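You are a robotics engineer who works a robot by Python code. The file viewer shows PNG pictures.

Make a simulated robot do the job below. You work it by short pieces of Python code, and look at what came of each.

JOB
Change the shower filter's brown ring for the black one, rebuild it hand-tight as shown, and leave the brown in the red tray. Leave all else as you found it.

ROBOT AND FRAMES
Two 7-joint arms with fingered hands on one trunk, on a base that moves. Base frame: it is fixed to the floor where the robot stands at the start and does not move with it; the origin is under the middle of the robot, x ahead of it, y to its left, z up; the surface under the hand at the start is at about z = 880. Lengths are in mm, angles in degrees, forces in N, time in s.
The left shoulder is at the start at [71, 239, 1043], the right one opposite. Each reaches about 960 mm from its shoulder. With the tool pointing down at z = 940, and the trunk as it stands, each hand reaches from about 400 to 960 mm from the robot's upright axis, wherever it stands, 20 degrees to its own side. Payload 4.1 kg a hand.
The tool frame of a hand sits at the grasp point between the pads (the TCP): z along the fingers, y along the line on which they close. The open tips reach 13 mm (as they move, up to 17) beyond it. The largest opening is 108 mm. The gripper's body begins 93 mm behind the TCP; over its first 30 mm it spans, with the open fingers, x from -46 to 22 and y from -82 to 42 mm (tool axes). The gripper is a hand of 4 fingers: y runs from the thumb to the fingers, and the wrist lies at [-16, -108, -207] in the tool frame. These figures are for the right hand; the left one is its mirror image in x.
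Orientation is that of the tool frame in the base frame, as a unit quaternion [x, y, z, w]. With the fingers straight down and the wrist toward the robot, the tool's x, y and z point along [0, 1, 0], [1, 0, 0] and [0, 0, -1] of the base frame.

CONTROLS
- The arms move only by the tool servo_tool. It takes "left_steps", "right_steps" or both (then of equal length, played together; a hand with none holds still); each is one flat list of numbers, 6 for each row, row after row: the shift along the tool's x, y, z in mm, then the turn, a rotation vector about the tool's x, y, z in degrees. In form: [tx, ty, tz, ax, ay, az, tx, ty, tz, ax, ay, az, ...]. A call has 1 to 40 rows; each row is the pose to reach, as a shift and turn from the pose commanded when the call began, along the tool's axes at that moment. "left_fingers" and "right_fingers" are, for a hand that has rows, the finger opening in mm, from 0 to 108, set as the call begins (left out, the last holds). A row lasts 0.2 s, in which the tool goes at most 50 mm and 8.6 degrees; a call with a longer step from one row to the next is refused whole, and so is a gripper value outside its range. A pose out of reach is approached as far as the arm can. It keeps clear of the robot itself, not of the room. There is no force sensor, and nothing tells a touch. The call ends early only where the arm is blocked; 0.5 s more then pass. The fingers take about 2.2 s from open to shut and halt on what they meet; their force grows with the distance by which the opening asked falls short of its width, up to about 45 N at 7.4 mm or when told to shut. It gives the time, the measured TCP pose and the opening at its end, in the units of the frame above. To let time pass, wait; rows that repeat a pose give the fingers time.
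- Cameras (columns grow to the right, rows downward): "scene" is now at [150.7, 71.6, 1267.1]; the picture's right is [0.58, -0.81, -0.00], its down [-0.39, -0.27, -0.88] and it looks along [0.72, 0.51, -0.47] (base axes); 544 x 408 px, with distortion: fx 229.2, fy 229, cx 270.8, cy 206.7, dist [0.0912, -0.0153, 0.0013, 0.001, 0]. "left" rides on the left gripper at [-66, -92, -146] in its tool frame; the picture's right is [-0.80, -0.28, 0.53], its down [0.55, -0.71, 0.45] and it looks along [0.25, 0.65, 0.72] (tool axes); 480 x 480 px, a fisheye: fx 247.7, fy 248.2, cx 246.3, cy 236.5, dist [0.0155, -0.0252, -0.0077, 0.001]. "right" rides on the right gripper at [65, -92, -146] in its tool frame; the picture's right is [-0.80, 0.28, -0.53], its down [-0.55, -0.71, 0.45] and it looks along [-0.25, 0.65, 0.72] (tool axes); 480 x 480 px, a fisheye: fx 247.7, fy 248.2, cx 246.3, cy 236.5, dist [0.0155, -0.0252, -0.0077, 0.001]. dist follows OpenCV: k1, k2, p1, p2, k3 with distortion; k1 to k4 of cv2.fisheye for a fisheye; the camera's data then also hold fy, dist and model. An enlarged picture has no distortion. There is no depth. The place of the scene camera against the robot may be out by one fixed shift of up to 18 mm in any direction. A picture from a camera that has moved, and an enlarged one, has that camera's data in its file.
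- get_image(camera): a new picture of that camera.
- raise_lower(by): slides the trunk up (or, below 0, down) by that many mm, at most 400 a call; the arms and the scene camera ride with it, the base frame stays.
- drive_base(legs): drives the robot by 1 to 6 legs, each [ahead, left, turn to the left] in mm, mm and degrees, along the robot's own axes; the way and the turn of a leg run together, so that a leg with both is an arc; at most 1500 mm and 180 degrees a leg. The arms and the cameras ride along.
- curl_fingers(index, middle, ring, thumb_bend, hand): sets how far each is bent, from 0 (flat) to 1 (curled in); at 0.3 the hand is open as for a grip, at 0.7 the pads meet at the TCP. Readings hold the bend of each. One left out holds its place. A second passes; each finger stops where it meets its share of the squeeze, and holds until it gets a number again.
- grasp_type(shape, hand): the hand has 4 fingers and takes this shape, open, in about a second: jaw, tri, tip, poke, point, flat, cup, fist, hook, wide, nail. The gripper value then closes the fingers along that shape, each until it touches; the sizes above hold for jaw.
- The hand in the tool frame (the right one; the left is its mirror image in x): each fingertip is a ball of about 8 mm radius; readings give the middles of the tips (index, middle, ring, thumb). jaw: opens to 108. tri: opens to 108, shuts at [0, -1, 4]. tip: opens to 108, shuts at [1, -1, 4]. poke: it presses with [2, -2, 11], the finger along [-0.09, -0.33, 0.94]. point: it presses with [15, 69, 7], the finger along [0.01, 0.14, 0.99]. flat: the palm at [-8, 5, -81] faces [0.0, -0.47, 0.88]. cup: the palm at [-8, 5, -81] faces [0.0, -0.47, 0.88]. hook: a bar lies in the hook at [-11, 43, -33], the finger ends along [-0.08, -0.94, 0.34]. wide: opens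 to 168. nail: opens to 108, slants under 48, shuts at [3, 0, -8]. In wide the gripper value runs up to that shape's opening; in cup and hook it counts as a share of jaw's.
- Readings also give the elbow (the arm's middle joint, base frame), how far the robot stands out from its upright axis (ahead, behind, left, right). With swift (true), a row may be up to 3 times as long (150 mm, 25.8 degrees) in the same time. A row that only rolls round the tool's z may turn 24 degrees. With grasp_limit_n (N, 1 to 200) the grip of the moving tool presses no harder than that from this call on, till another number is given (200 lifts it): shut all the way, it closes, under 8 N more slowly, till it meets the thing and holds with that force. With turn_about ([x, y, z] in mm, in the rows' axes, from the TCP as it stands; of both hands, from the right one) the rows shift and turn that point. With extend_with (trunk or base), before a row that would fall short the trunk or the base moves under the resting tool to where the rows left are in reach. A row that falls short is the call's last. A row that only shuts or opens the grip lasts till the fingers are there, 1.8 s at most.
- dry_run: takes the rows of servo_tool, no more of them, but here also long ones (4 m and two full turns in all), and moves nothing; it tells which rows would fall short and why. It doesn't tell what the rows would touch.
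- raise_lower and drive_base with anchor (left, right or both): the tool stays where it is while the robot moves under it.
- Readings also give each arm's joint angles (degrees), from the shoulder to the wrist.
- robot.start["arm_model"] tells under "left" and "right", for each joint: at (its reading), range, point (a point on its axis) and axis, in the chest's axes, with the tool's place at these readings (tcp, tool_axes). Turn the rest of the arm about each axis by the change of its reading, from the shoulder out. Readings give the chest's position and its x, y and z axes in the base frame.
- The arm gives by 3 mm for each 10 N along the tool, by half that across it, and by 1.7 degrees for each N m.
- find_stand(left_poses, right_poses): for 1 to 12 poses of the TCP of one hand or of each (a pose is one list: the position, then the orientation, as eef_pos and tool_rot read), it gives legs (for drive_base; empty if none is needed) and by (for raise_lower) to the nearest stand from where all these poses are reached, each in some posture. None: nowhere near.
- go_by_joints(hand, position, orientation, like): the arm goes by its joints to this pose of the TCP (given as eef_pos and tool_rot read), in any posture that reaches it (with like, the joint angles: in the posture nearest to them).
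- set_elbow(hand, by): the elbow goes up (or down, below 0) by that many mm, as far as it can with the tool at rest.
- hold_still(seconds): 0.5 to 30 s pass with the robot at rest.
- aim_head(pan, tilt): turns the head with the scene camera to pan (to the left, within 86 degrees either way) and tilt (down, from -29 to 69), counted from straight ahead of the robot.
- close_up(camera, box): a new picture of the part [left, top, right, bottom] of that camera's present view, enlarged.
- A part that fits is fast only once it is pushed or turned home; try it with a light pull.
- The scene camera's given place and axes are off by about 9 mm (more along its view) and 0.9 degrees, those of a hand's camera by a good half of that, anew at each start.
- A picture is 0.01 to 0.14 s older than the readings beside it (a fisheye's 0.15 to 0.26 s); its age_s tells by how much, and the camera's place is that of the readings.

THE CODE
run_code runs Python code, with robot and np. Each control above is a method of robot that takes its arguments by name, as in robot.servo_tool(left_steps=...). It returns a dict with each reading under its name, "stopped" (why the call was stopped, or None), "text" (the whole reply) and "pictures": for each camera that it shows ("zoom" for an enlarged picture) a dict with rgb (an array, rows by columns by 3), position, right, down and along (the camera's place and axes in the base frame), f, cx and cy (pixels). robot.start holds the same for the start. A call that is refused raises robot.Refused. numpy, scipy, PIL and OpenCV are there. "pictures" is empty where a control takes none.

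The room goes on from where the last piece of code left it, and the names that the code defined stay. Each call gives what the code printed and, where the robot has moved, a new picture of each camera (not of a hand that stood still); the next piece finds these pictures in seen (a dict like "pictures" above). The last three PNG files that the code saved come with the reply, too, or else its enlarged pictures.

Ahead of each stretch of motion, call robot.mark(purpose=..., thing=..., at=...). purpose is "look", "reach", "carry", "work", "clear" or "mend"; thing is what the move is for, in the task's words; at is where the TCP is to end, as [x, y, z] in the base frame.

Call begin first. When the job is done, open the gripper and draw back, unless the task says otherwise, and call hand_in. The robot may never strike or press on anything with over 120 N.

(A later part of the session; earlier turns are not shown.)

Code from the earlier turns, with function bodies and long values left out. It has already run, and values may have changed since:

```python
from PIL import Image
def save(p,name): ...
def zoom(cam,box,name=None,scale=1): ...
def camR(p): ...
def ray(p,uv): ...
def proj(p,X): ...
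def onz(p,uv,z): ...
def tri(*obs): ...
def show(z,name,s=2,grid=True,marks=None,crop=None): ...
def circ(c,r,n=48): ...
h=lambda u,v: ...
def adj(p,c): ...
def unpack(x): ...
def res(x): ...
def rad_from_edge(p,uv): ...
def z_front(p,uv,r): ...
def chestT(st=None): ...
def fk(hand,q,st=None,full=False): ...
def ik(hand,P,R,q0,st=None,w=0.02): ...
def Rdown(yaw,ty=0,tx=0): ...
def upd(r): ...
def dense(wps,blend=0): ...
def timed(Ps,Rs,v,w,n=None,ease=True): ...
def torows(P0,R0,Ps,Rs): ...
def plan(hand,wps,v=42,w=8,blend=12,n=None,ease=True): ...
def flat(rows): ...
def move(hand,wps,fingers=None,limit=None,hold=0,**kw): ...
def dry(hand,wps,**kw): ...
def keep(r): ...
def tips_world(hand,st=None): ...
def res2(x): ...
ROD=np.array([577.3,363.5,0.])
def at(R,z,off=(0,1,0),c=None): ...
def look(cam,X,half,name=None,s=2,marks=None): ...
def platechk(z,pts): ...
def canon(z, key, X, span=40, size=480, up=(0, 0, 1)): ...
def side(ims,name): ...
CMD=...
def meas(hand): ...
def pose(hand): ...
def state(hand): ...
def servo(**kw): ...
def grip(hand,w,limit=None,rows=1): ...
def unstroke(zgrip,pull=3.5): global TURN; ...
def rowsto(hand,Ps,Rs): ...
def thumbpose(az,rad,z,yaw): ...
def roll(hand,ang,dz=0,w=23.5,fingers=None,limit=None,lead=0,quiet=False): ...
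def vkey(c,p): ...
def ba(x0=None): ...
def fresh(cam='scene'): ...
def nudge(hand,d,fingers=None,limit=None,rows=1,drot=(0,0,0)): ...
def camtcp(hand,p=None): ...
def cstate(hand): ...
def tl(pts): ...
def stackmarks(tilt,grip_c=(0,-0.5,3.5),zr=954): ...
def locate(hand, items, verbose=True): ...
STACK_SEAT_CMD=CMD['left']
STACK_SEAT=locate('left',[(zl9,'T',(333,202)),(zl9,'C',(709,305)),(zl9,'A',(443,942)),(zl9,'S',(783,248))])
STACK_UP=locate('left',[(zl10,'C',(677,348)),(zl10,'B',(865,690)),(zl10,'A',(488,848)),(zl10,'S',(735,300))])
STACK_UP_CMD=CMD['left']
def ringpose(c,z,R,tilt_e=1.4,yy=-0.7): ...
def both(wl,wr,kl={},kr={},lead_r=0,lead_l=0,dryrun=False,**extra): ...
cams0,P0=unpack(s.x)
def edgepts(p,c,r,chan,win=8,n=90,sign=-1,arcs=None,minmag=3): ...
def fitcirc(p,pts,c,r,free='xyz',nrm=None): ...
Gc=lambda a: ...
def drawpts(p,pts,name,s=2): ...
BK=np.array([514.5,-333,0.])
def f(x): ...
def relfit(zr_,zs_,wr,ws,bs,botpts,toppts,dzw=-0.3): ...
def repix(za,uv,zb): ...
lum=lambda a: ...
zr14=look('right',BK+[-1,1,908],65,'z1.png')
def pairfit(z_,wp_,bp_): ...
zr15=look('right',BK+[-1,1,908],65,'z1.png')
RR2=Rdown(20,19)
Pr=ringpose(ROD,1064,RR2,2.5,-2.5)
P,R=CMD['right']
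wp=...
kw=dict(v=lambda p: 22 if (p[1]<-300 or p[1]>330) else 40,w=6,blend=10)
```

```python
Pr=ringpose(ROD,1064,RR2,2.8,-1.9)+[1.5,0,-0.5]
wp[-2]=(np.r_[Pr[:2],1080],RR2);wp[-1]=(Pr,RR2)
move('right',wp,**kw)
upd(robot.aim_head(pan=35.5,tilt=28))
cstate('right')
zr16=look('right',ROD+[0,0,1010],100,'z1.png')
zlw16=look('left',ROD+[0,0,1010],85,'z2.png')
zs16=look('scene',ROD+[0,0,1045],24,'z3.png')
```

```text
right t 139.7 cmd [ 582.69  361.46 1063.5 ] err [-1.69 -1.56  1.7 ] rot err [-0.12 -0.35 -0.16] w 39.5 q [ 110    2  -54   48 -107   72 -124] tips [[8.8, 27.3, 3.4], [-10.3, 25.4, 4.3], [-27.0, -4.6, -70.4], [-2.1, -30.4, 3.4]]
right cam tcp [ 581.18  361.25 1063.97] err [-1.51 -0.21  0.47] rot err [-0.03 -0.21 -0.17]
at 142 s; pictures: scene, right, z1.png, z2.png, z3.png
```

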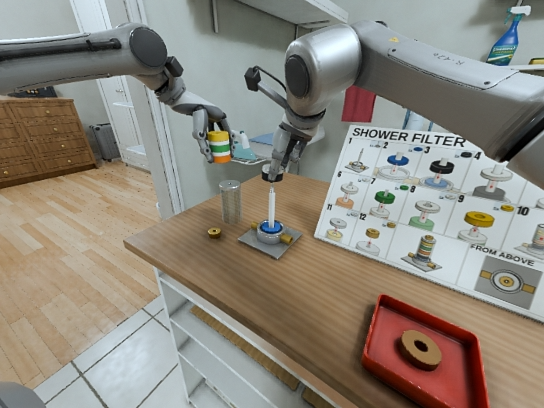

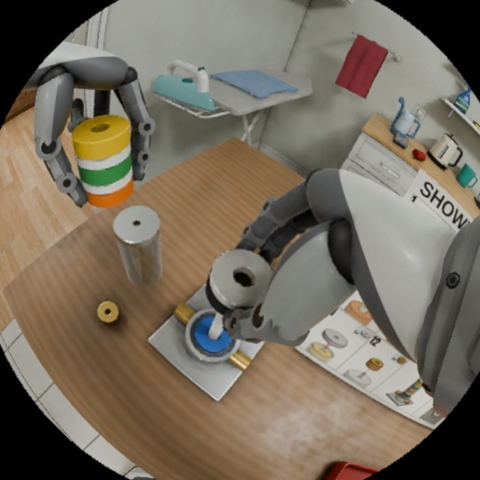

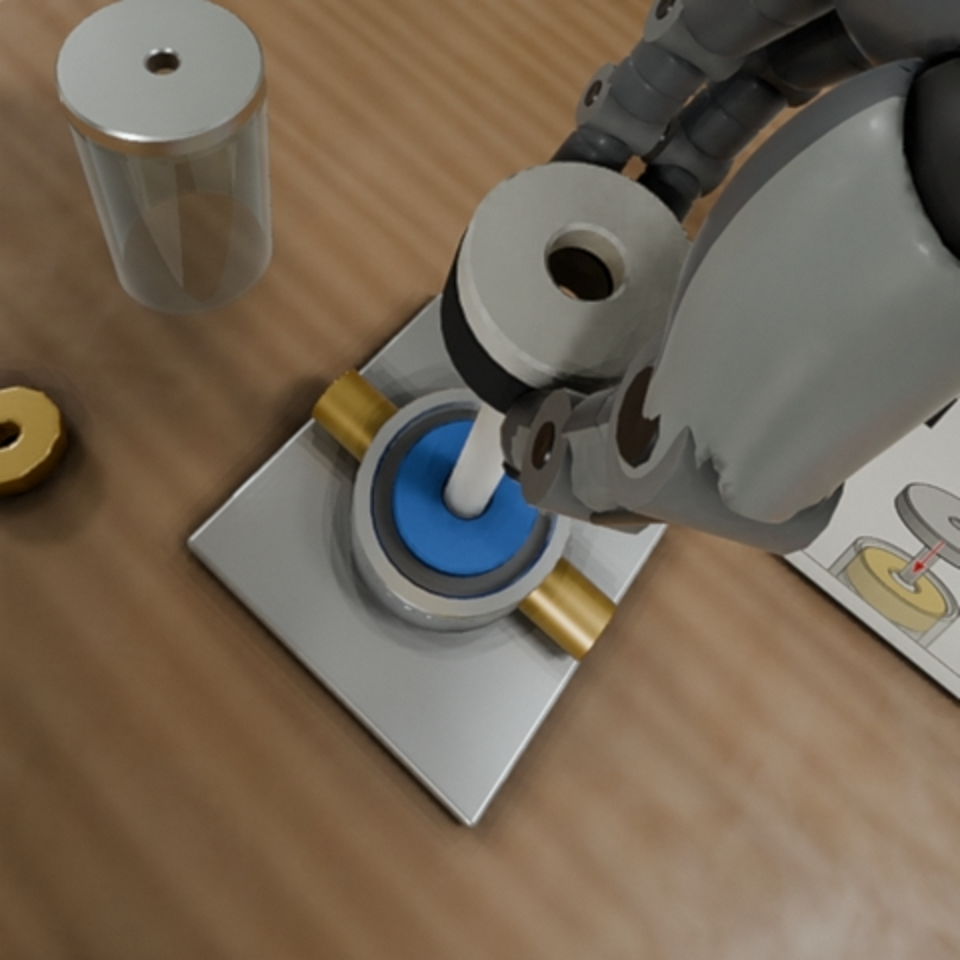

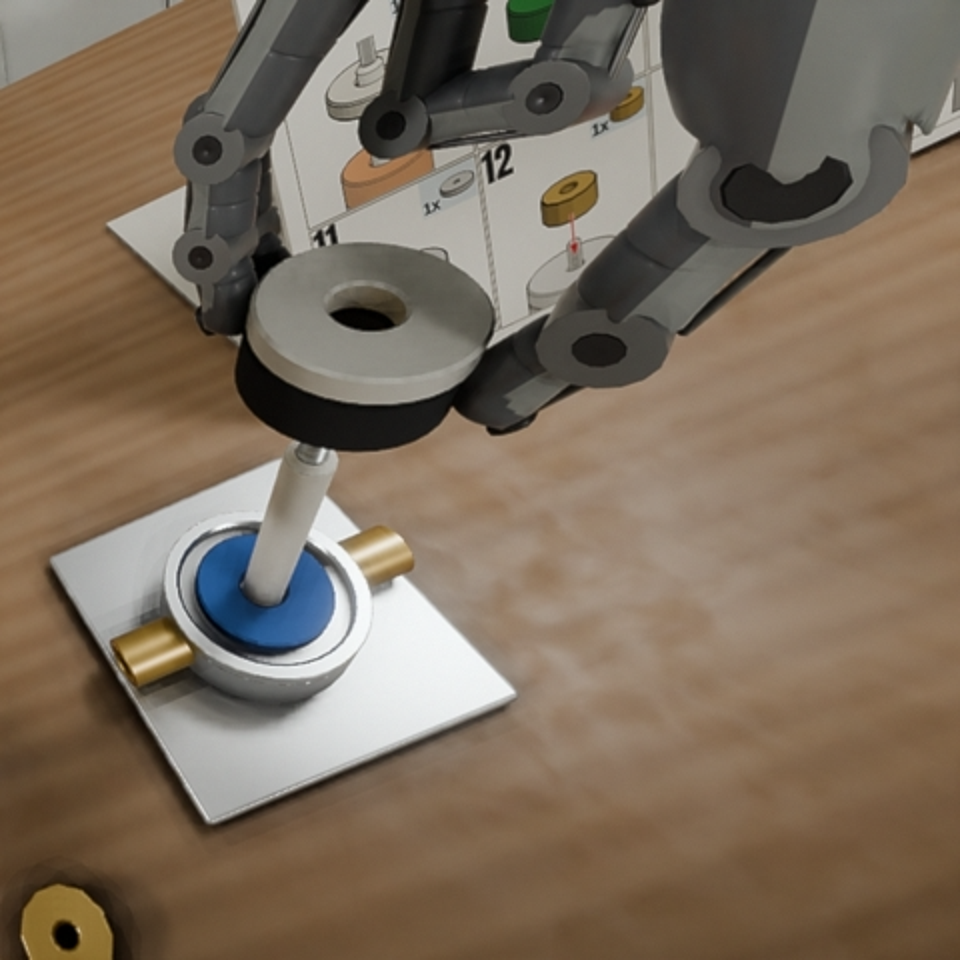

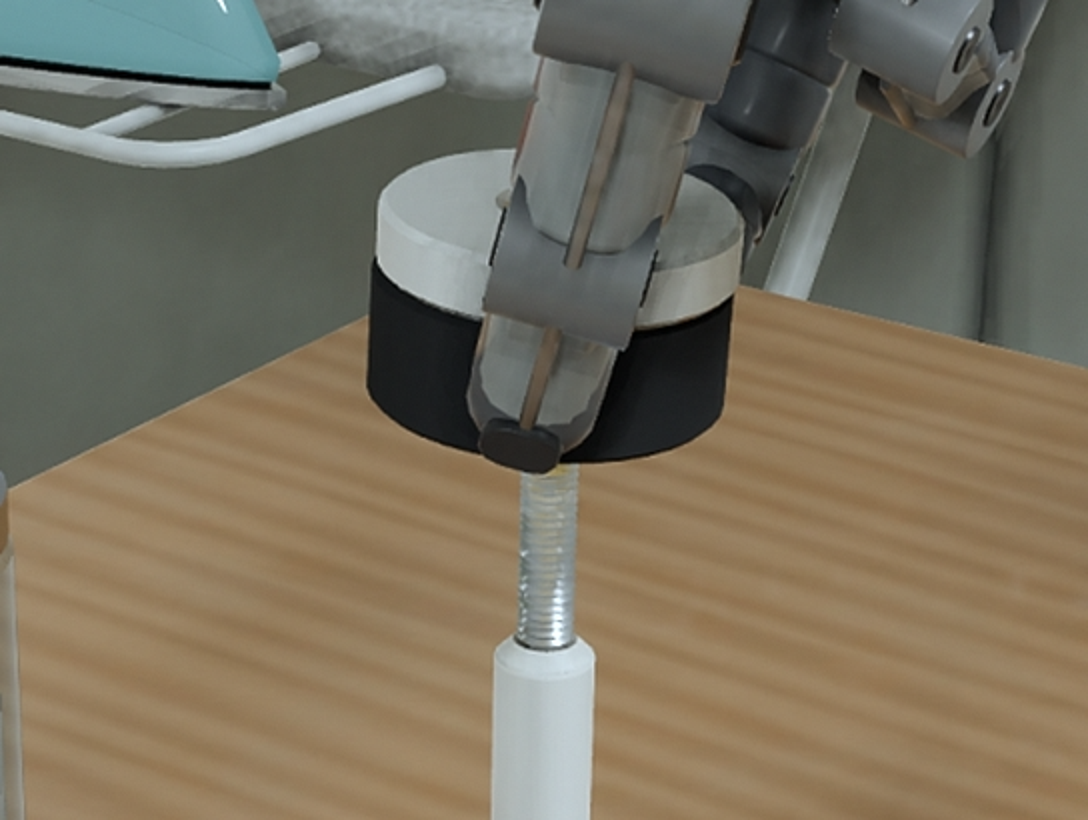

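```python
Pt,Rt,fr=locate('right',[(zr16,'A',(189,541)),(zr16,'B',(470,824)),(zr16,np.r_[ROD[:2],919],(464,497)),(zr16,'S',(780,552))][:3])
_,_,fl=locate('left',[(zlw16,'A',(209,822)),(zlw16,'B',(515,695)),(zlw16,'D',(51,560)),(zlw16,np.r_[ROD[:2],1011.5],(311,454))][:3])
Xw,e=tri((fr(zr16),h(586,261)),(fl(zlw16),h(367,306)));print('white top',Xw,e,Xw-ROD)
ps=adj(zs16,cams0['s'])
def lat(uv):
    d=ray(ps,h(*uv));o=ps['position'];n=np.array([-d[1],d[0]]);n/=np.linalg.norm(n);t=((ROD[:2]-o[:2])@d[:2])/(d[:2]@d[:2]);return round(-(ROD[:2]-o[:2])@n,2),round(o[2]+t*d[2],1)
print('scene lateral (left +): rod',lat((545,660)),lat((549,480)),'black bottom',lat((545.5,392)),'white top',lat((561,213)))
show(fl(zlw16),'z1.png',marks=[(circ(Xw-[0,0,.8],23.7),'lime'),(circ(Xw-[0,0,26.2],23.7),'red')])
```

```text
true tcp [ 581.18  361.19 1065.48] vs cmd [-1.51 -0.27  1.98] e [ 0.09 -0.04  1.56 -0.04  0.03  0.05] res [-0.1   1.12 -0.7   0.43  0.94 -1.74]
true tcp [ 562.13  511.13 1078.16] vs cmd [2.13 1.13 0.16] e [ 0.25 -0.37 -0.33 -0.02 -0.01  0.04] res [ 0.2  -0.16 -0.12 -0.04 -0.02  0.23]
white top [ 579.12  363.32 1075.59] [0.65 0.65] [   0.67   -0.13 1075.59]
scene lateral (left +): rod (np.float64(-0.23), np.float64(1009.0)) (np.float64(-0.14), np.float64(1035.8)) black bottom (np.float64(0.62), np.float64(1048.3)) white top (np.float64(-0.81), np.float64(1073.2))
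at 142 s; pictures: z1.png
```

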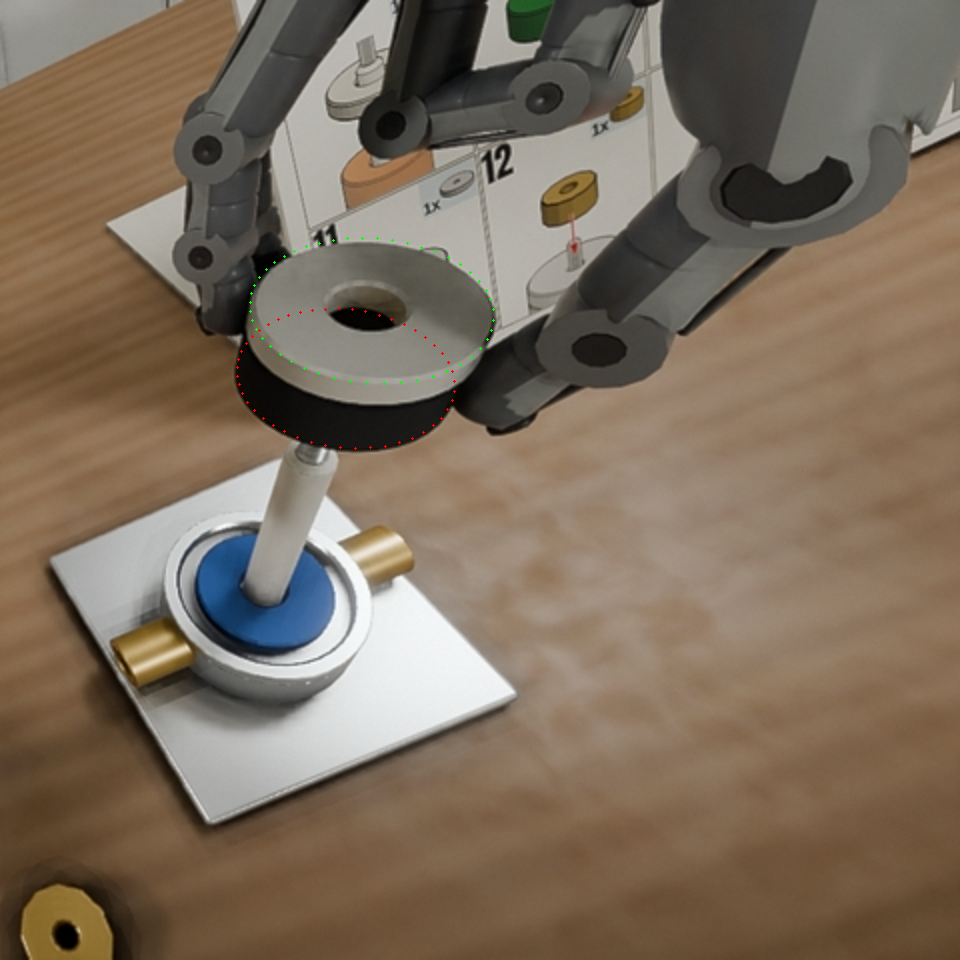

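```python
P,R=CMD['right']
RR3=Rdown(20,17.5)
cin=np.array([2.8,-1.9,0])  # ring axis in the hand, near the tips' height
piv=P+R@np.array([1.5,-1.9,4.5])
P1=piv-RR3@np.array([1.5,-1.9,4.5])+[-0.3,0,0]
move('right',[(P1+[0,0,-12],RR3),(P1+[0,0,-48],RR3)],v=9,blend=2)
cstate('right')
zr17=look('right',ROD+[0,0,1000],80,'z1.png')
zlw17=look('left',ROD+[0,0,1005],55,'z2.png')
zs17=look('scene',ROD+[0,0,1015],24,'z3.png')
```

```text
right t 143.4 cmd [ 582.35  361.56 1015.57] err [-0.85  0.24  0.93] rot err [-0.07 -0.01 -0.28] w 39.8 q [ 106    1  -56   51 -111   71 -121] tips [[9.1, 25.5, 4.8], [-8.9, 24.9, 4.4], [-27.0, -4.6, -70.4], [-3.1, -31.2, 2.6]]
right cam tcp [ 581.93  362.07 1015.92] err [-0.42  0.51  0.34] rot err [-0.03 -0.06 -0.29]
at 143 s; pictures: scene, right, z1.png, z2.png, z3.png
```

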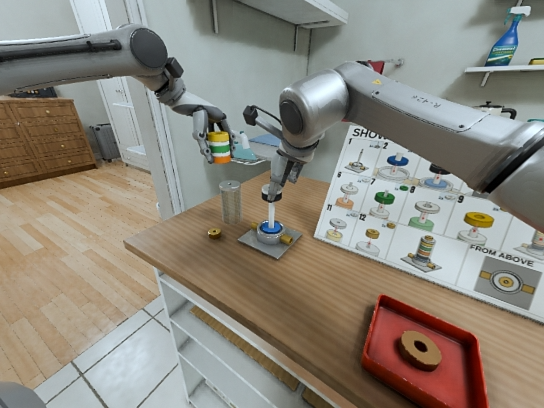

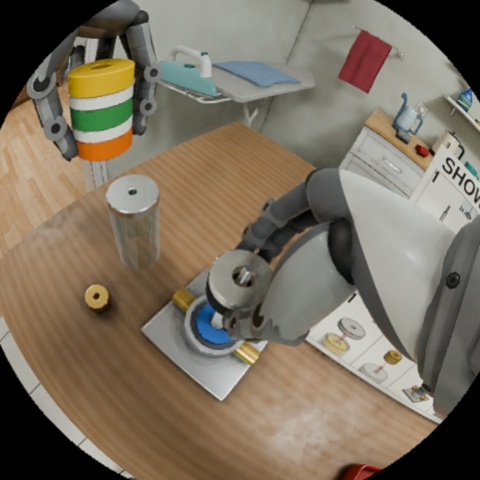

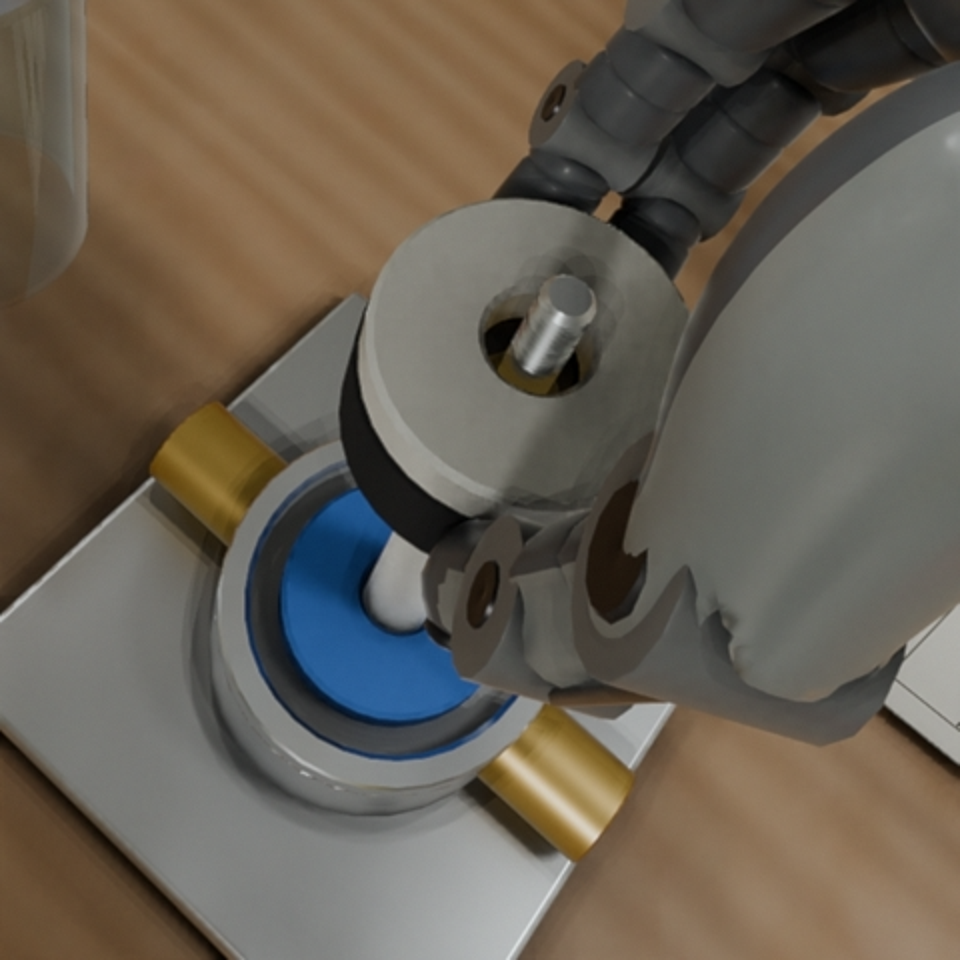

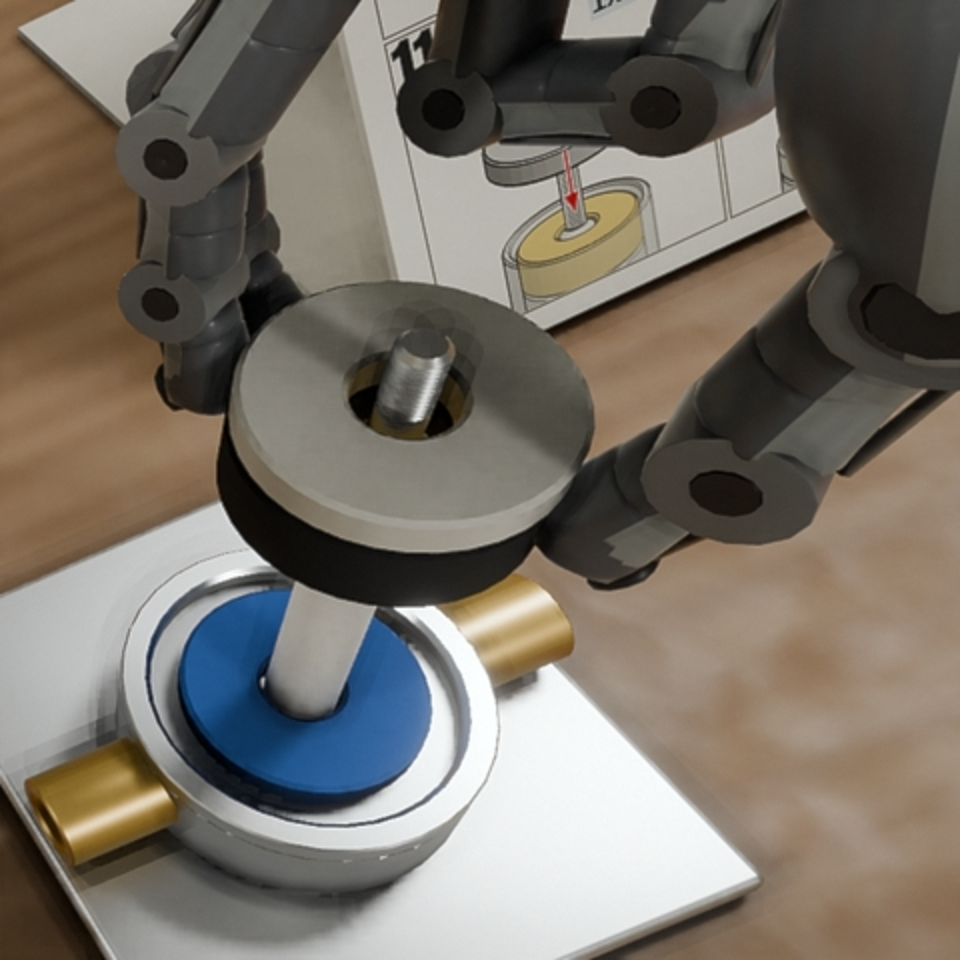

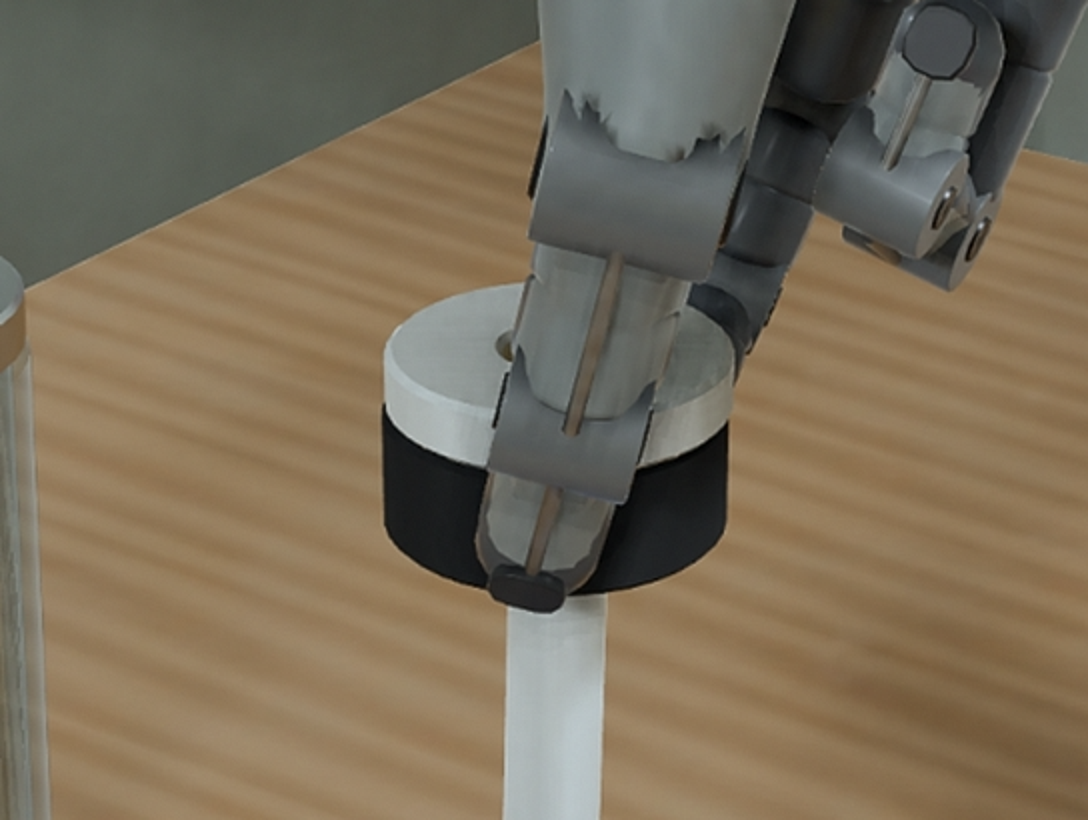

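```python
P,R=CMD['right']
move('right',[(np.r_[P[:2]+[-0.3,0.2],933.5],R)],v=lambda p:9 if p[2]>990 or p[2]<945 else 14,blend=0)
cstate('right')
zr18=look('right',ROD+[0,0,945],80,'z1.png')
zlw18=look('left',ROD+[0,0,965],55,'z2.png')
zs18=look('scene',ROD+[0,0,930],24,'z3.png')
```

```text
right t 145.7 cmd [582.05 361.76 933.5 ] err [-1.15 -1.36  2.3 ] rot err [-0.07 -0.01 -0.28] w 38.8 q [ 100    0  -61   56 -115   66 -117] tips [[9.8, 26.4, 5.1], [-8.9, 24.9, 4.4], [-27.0, -4.6, -70.4], [-3.1, -31.2, 2.6]]
right cam tcp [582.01 361.19 934.18] err [-0.04 -0.56  0.68] rot err [ 0.03 -0.04 -0.19]
at 146 s; pictures: scene, right, z1.png, z2.png, z3.png
```

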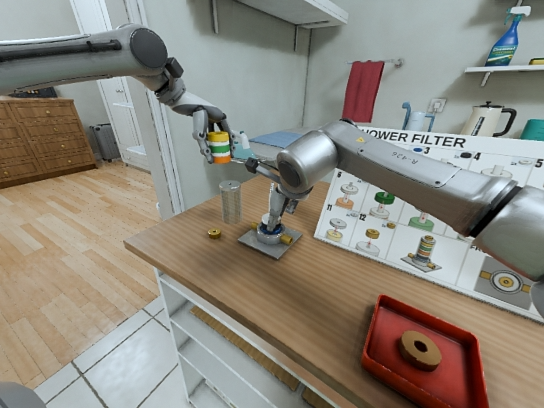

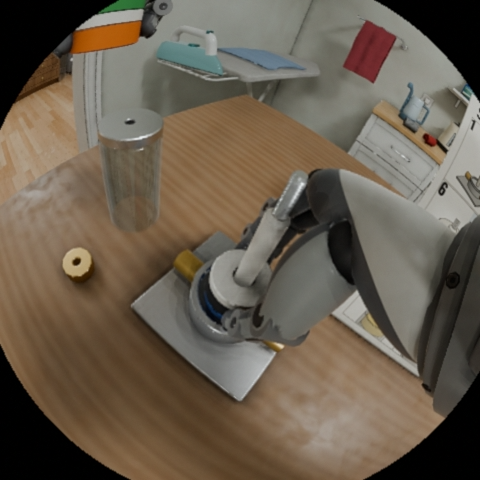

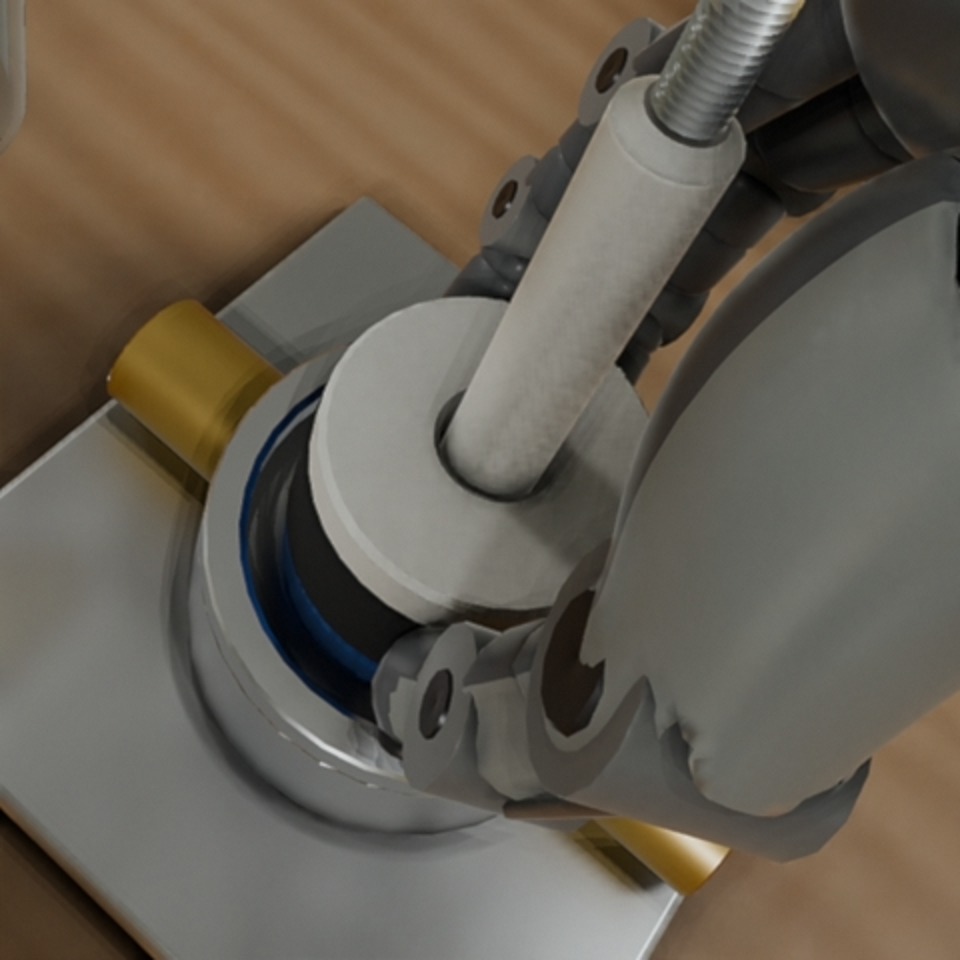

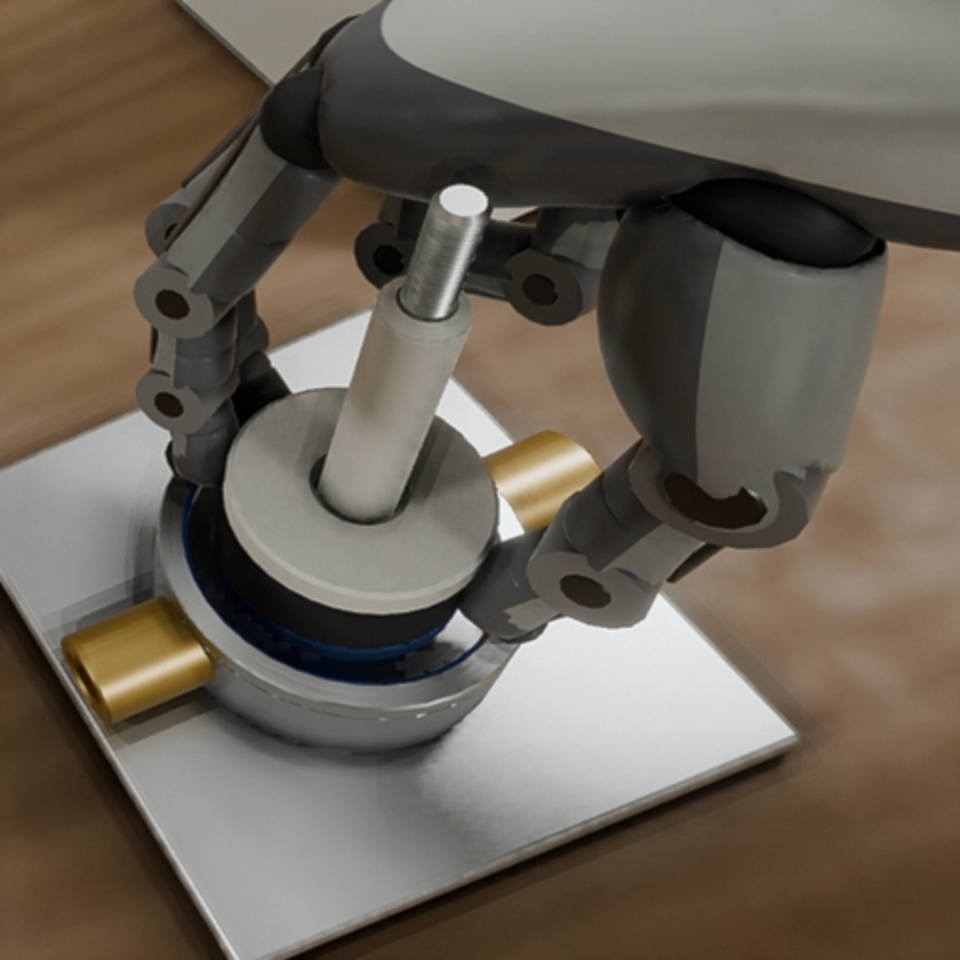

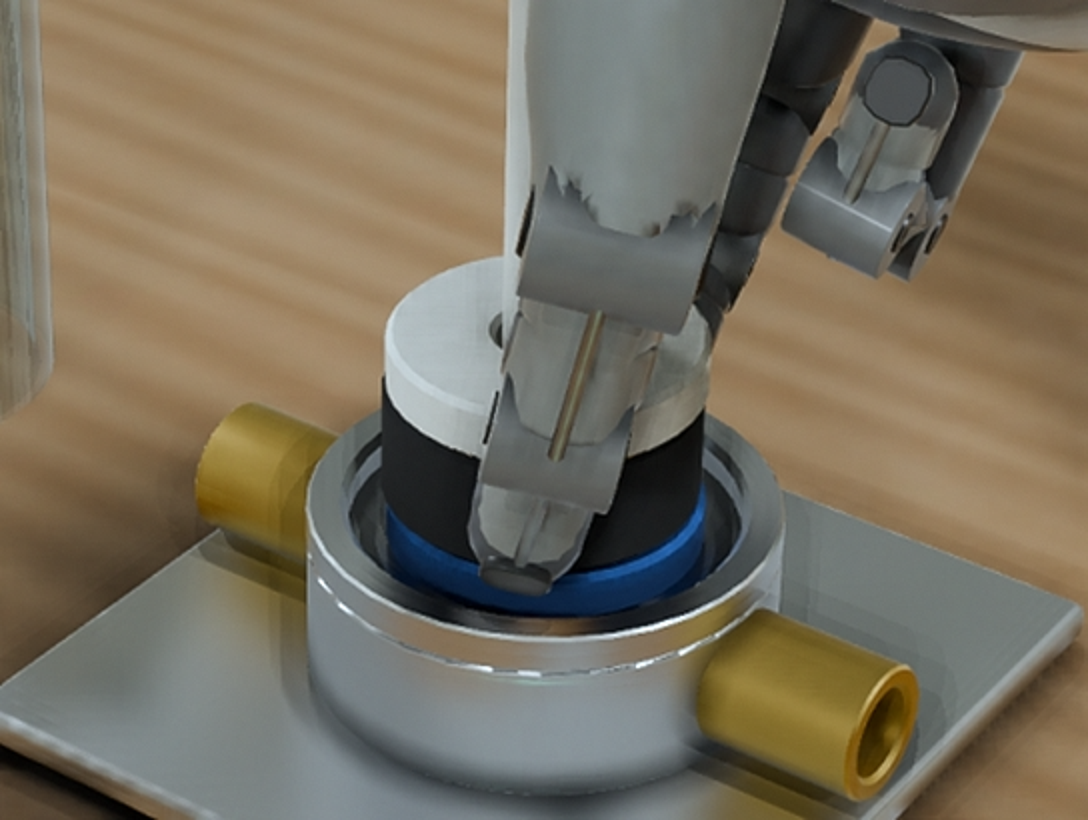

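```python
robot.mark(purpose='clear',thing='black ring',at=[580,70,1000])
grip('right',68)
P,R=CMD['right']
e=np.array([0.342,-0.94,0])
wr=[(P+[0,0,22]+4*e,R),(P+[0,0,50]+45*e,R),(np.array([585,190,1005.]),Rdown(30,17)),(np.array([580,70,1000.]),Rdown(40,15))]
Pl,Rl=STACK_UP_CMD
wl=[(np.r_[Pl[:2],1078],Rl),(np.r_[Pl[:2],1063],Rl)]
both(wl,wr,dict(v=20,blend=5),dict(v=32,blend=6),lead_l=4,dryrun=True)
```

```text
right t 148.2 cmd [582.05 361.76 933.5 ] err [-0.95 -0.86  1.4 ] rot err [-0.07 -0.01 -0.28] w 69.1 q [ 100    0  -61   56 -115   66 -116] tips [[10.0, 42.1, 5.7], [-8.9, 43.2, 3.8], [-26.8, -7.6, -60.1], [-4.4, -41.7, 2.8]]
14 every row is in reach
left fingertips at the last pose, as now bent (base frame): [[603.0, 353.0, 1062.0], [603.0, 372.0, 1057.0], [574.0, 410.0, 1124.0], [549.0, 365.0, 1060.0]]
right fingertips at the last pose, as now bent (base frame): [[605.0, 104.0, 999.0], [617.0, 90.0, 995.0], [600.0, 32.0, 1052.0], [549.0, 40.0, 997.0]]
at 148 s; pictures: scene, right
```

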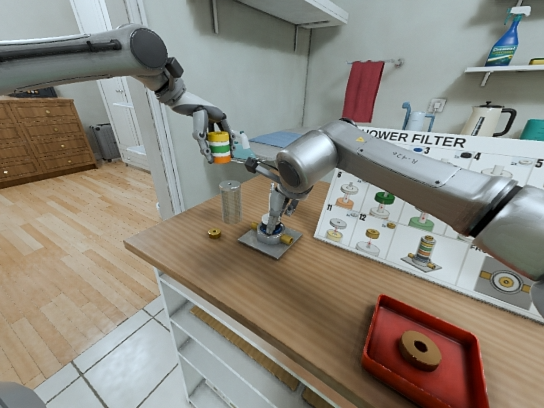

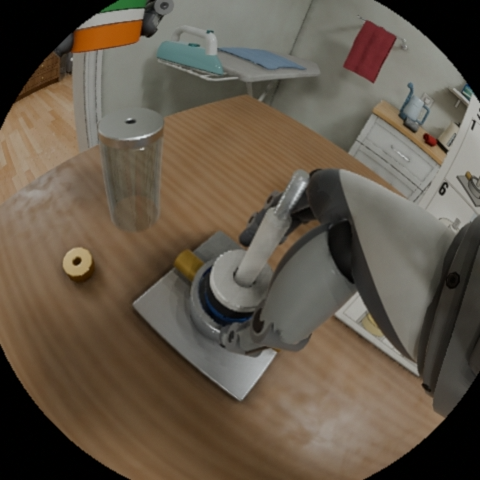

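```python
robot.mark(purpose='carry',thing='orange ring with the rings above it',at=list(STACK_SEAT_CMD[0]))
both(wl,wr,dict(v=20,blend=5),dict(v=32,blend=6),lead_l=4)
cstate('left')
zl19=look('left',ROD+[0,0,1030],110,'z1.png')
zr19=look('right',ROD+[0,0,1030],60,'z2.png')
zs19=look('scene',ROD+[0,0,1050],34,'z3.png')
```

```text
left t 151.5 cmd [ 577.52  363.95 1063.  ] err [-0.02 -0.05 -0.5 ] rot err [-0.18 -0.1  -0.14] w 36.5 q [ 124  101 -106  122   99  -54   51] tips [[-10.2, 25.0, 4.4], [9.2, 25.4, 4.2], [27.5, -3.9, -71.2], [2.0, -28.6, 3.1]]
right t 151.5 cmd [ 580.   70. 1000.] err [ 0.2 -1.6  0.9] rot err [-0.1  -0.09 -0.4 ] w 68.5 q [  84   40  -50   91  -95   72 -147] tips [[9.9, 41.1, 4.6], [-8.9, 43.2, 3.8], [-26.8, -7.6, -60.1], [-4.4, -41.7, 2.8]]
left cam tcp [ 577.25  364.16 1062.54] err [-0.27  0.21 -0.46] rot err [-0.19 -0.02 -0.02]
at 151 s; pictures: scene, right, left, z1.png, z2.png, z3.png
```

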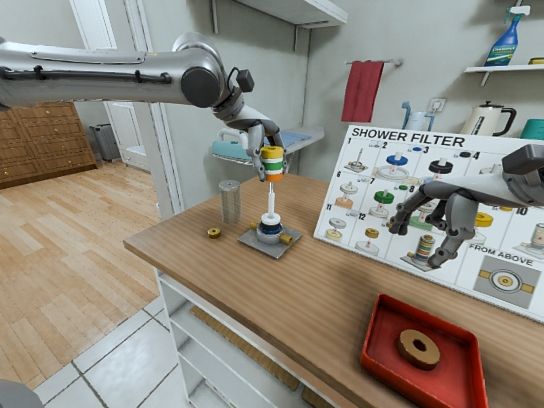

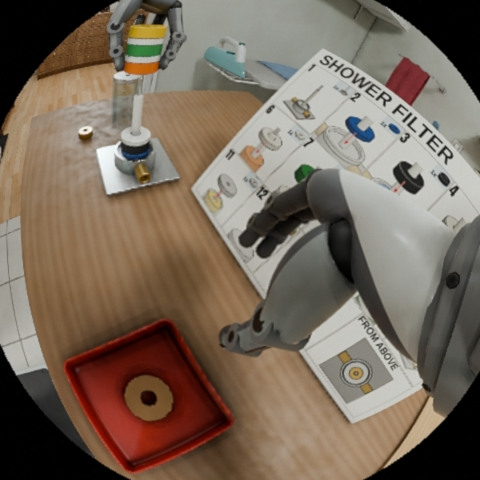

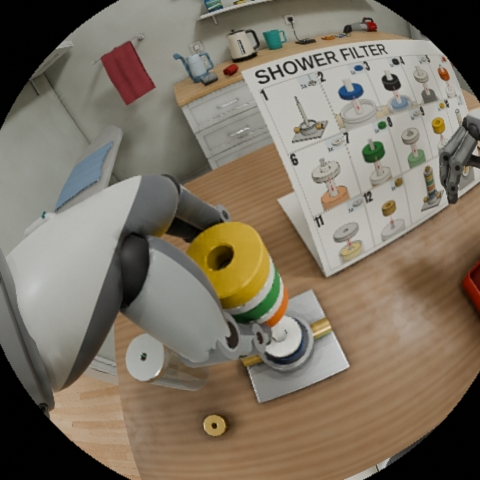

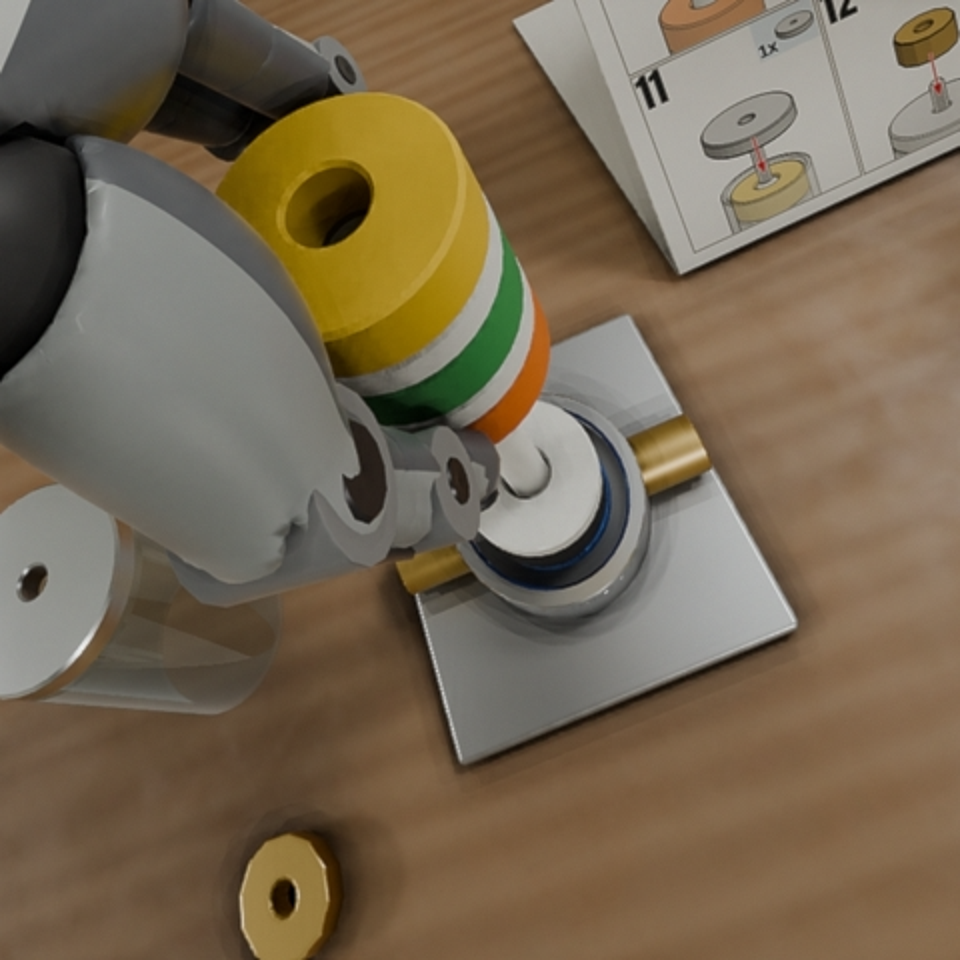

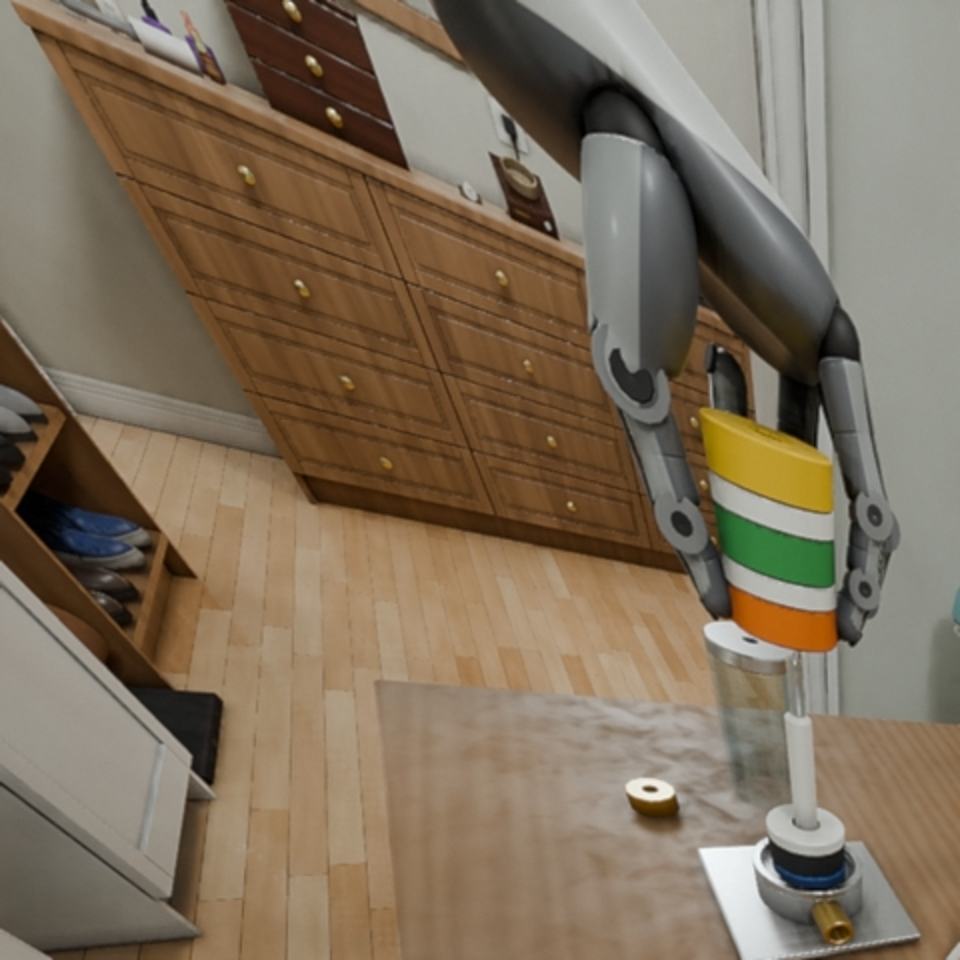

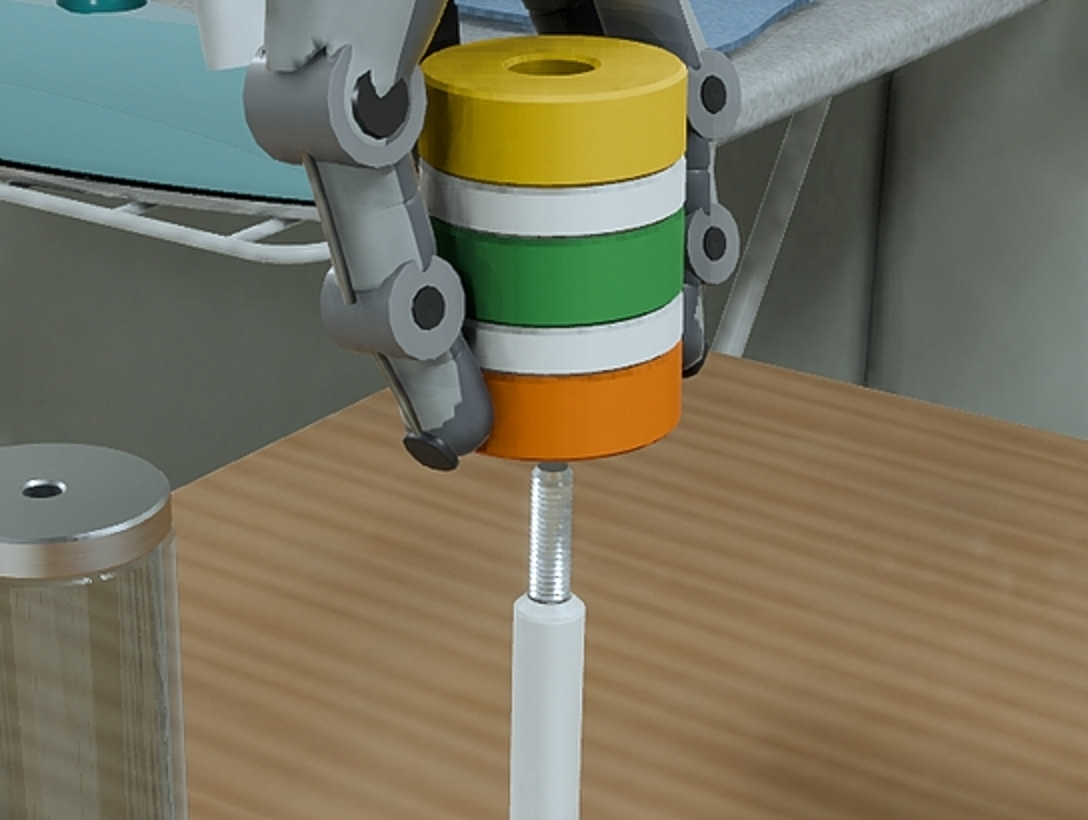

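```python
zr19=zoom('right',[120,20,170,115]);
cr=canon(zr19,'r',ROD+[0,0,1055],150,900);cs=canon(zs19,'s',ROD+[0,0,1055],150,900)
def withlines(c,xs):
    im=c['rgb'].copy()
    for x in xs: im[::6,int(round(449.5+x*6))]=[255,0,255]
    return dict(rgb=im)
Image.fromarray(withlines(cr,[-23.7,0,23.7])['rgb']).save('z1.png');Image.fromarray(withlines(cs,[-23.7,0,23.7])['rgb']).save('z2.png')
Pt,Rt,fl=locate('left',[(zl19,'C',(627,315)),(zl19,'B',(796,626)),(zl19,'A',(463,763)),(zl19,'S',(680,272))])
print(STACK_SEAT[0],STACK_UP[0])
```

```text
true tcp [ 578.14  364.61 1062.43] vs cmd [ 0.62  0.65 -0.57] e [ 0.81  0.29 -0.17  0.05 -0.03  0.01] res [ 0.37  0.56  0.37 -0.47 -0.45 -0.08 -0.37  0.08]
[579.23 364.78 957.52] [ 578.12  364.25 1033.73]
at 151 s; pictures: z1.png, z2.png
```

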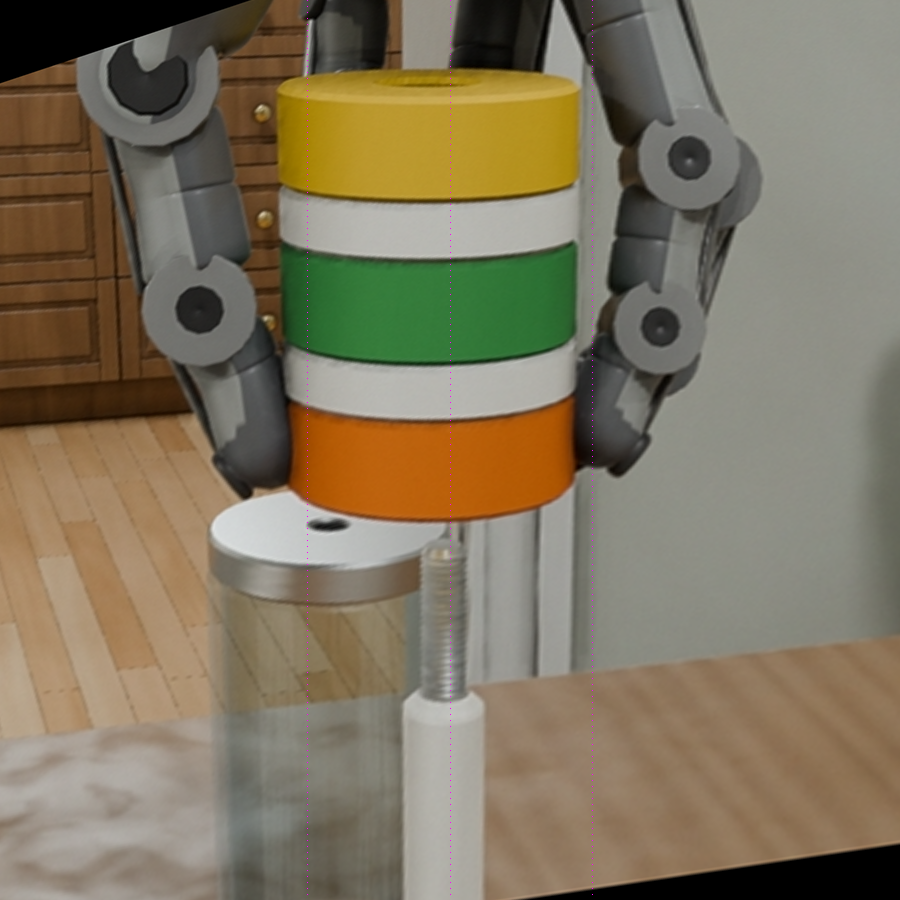

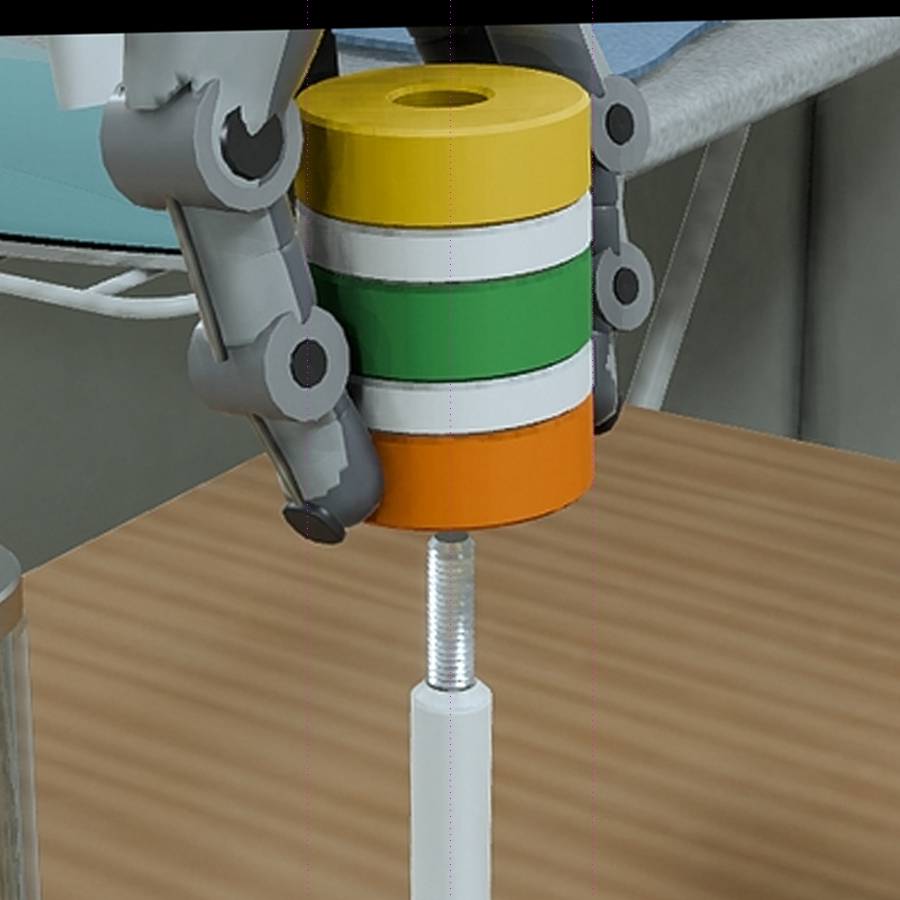

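```python
P,R=CMD['left']
RL2=Rdown(0,-15.2)
P1=P+[2.3,1.2,0]
move('left',[(P1+[0,0,-8],RL2),(P1+[0,0,-37],RL2)],v=8,blend=2)
def two(z0,span=150,rbox=None,xs=(-23.7,0,23.7)):
    p=robot.get_image(camera='right')['pictures']['right'];uv=proj(adj(p,cams0['r']),[ROD+[0,0,z0+span*.42],ROD+[0,0,z0-span*.42]])
    a=zoom('right',[int(uv[:,0].min()-22),int(max(0,uv[:,1].min())),int(uv[:,0].max()+22),int(uv[:,1].max())])
    b=look('scene',ROD+[0,0,z0],span*0.24)
    out=[]
    for z_,k,nm in((a,'r','z1.png'),(b,'s','z2.png')):
        c=canon(z_,k,ROD+[0,0,z0],span,900);im=c['rgb'].copy()
        for x in xs: im[::6,int(round(449.5+x*900/span))]=[255,0,255]
        Image.fromarray(im).save(nm);out.append(c)
    return out
two(1030)
```

```text
left t 153.4 cmd [ 579.82  365.15 1026.  ] err [ 1.08 -1.05  0.1 ] rot err [-0.34 -0.24 -0.12] w 36.3 q [ 123  101 -112  124   94  -49   53] tips [[-10.2, 25.0, 4.4], [9.2, 25.4, 4.2], [27.5, -3.9, -71.2], [2.0, -28.6, 3.1]]
at 153 s; pictures: scene, left, z1.png, z2.png
```

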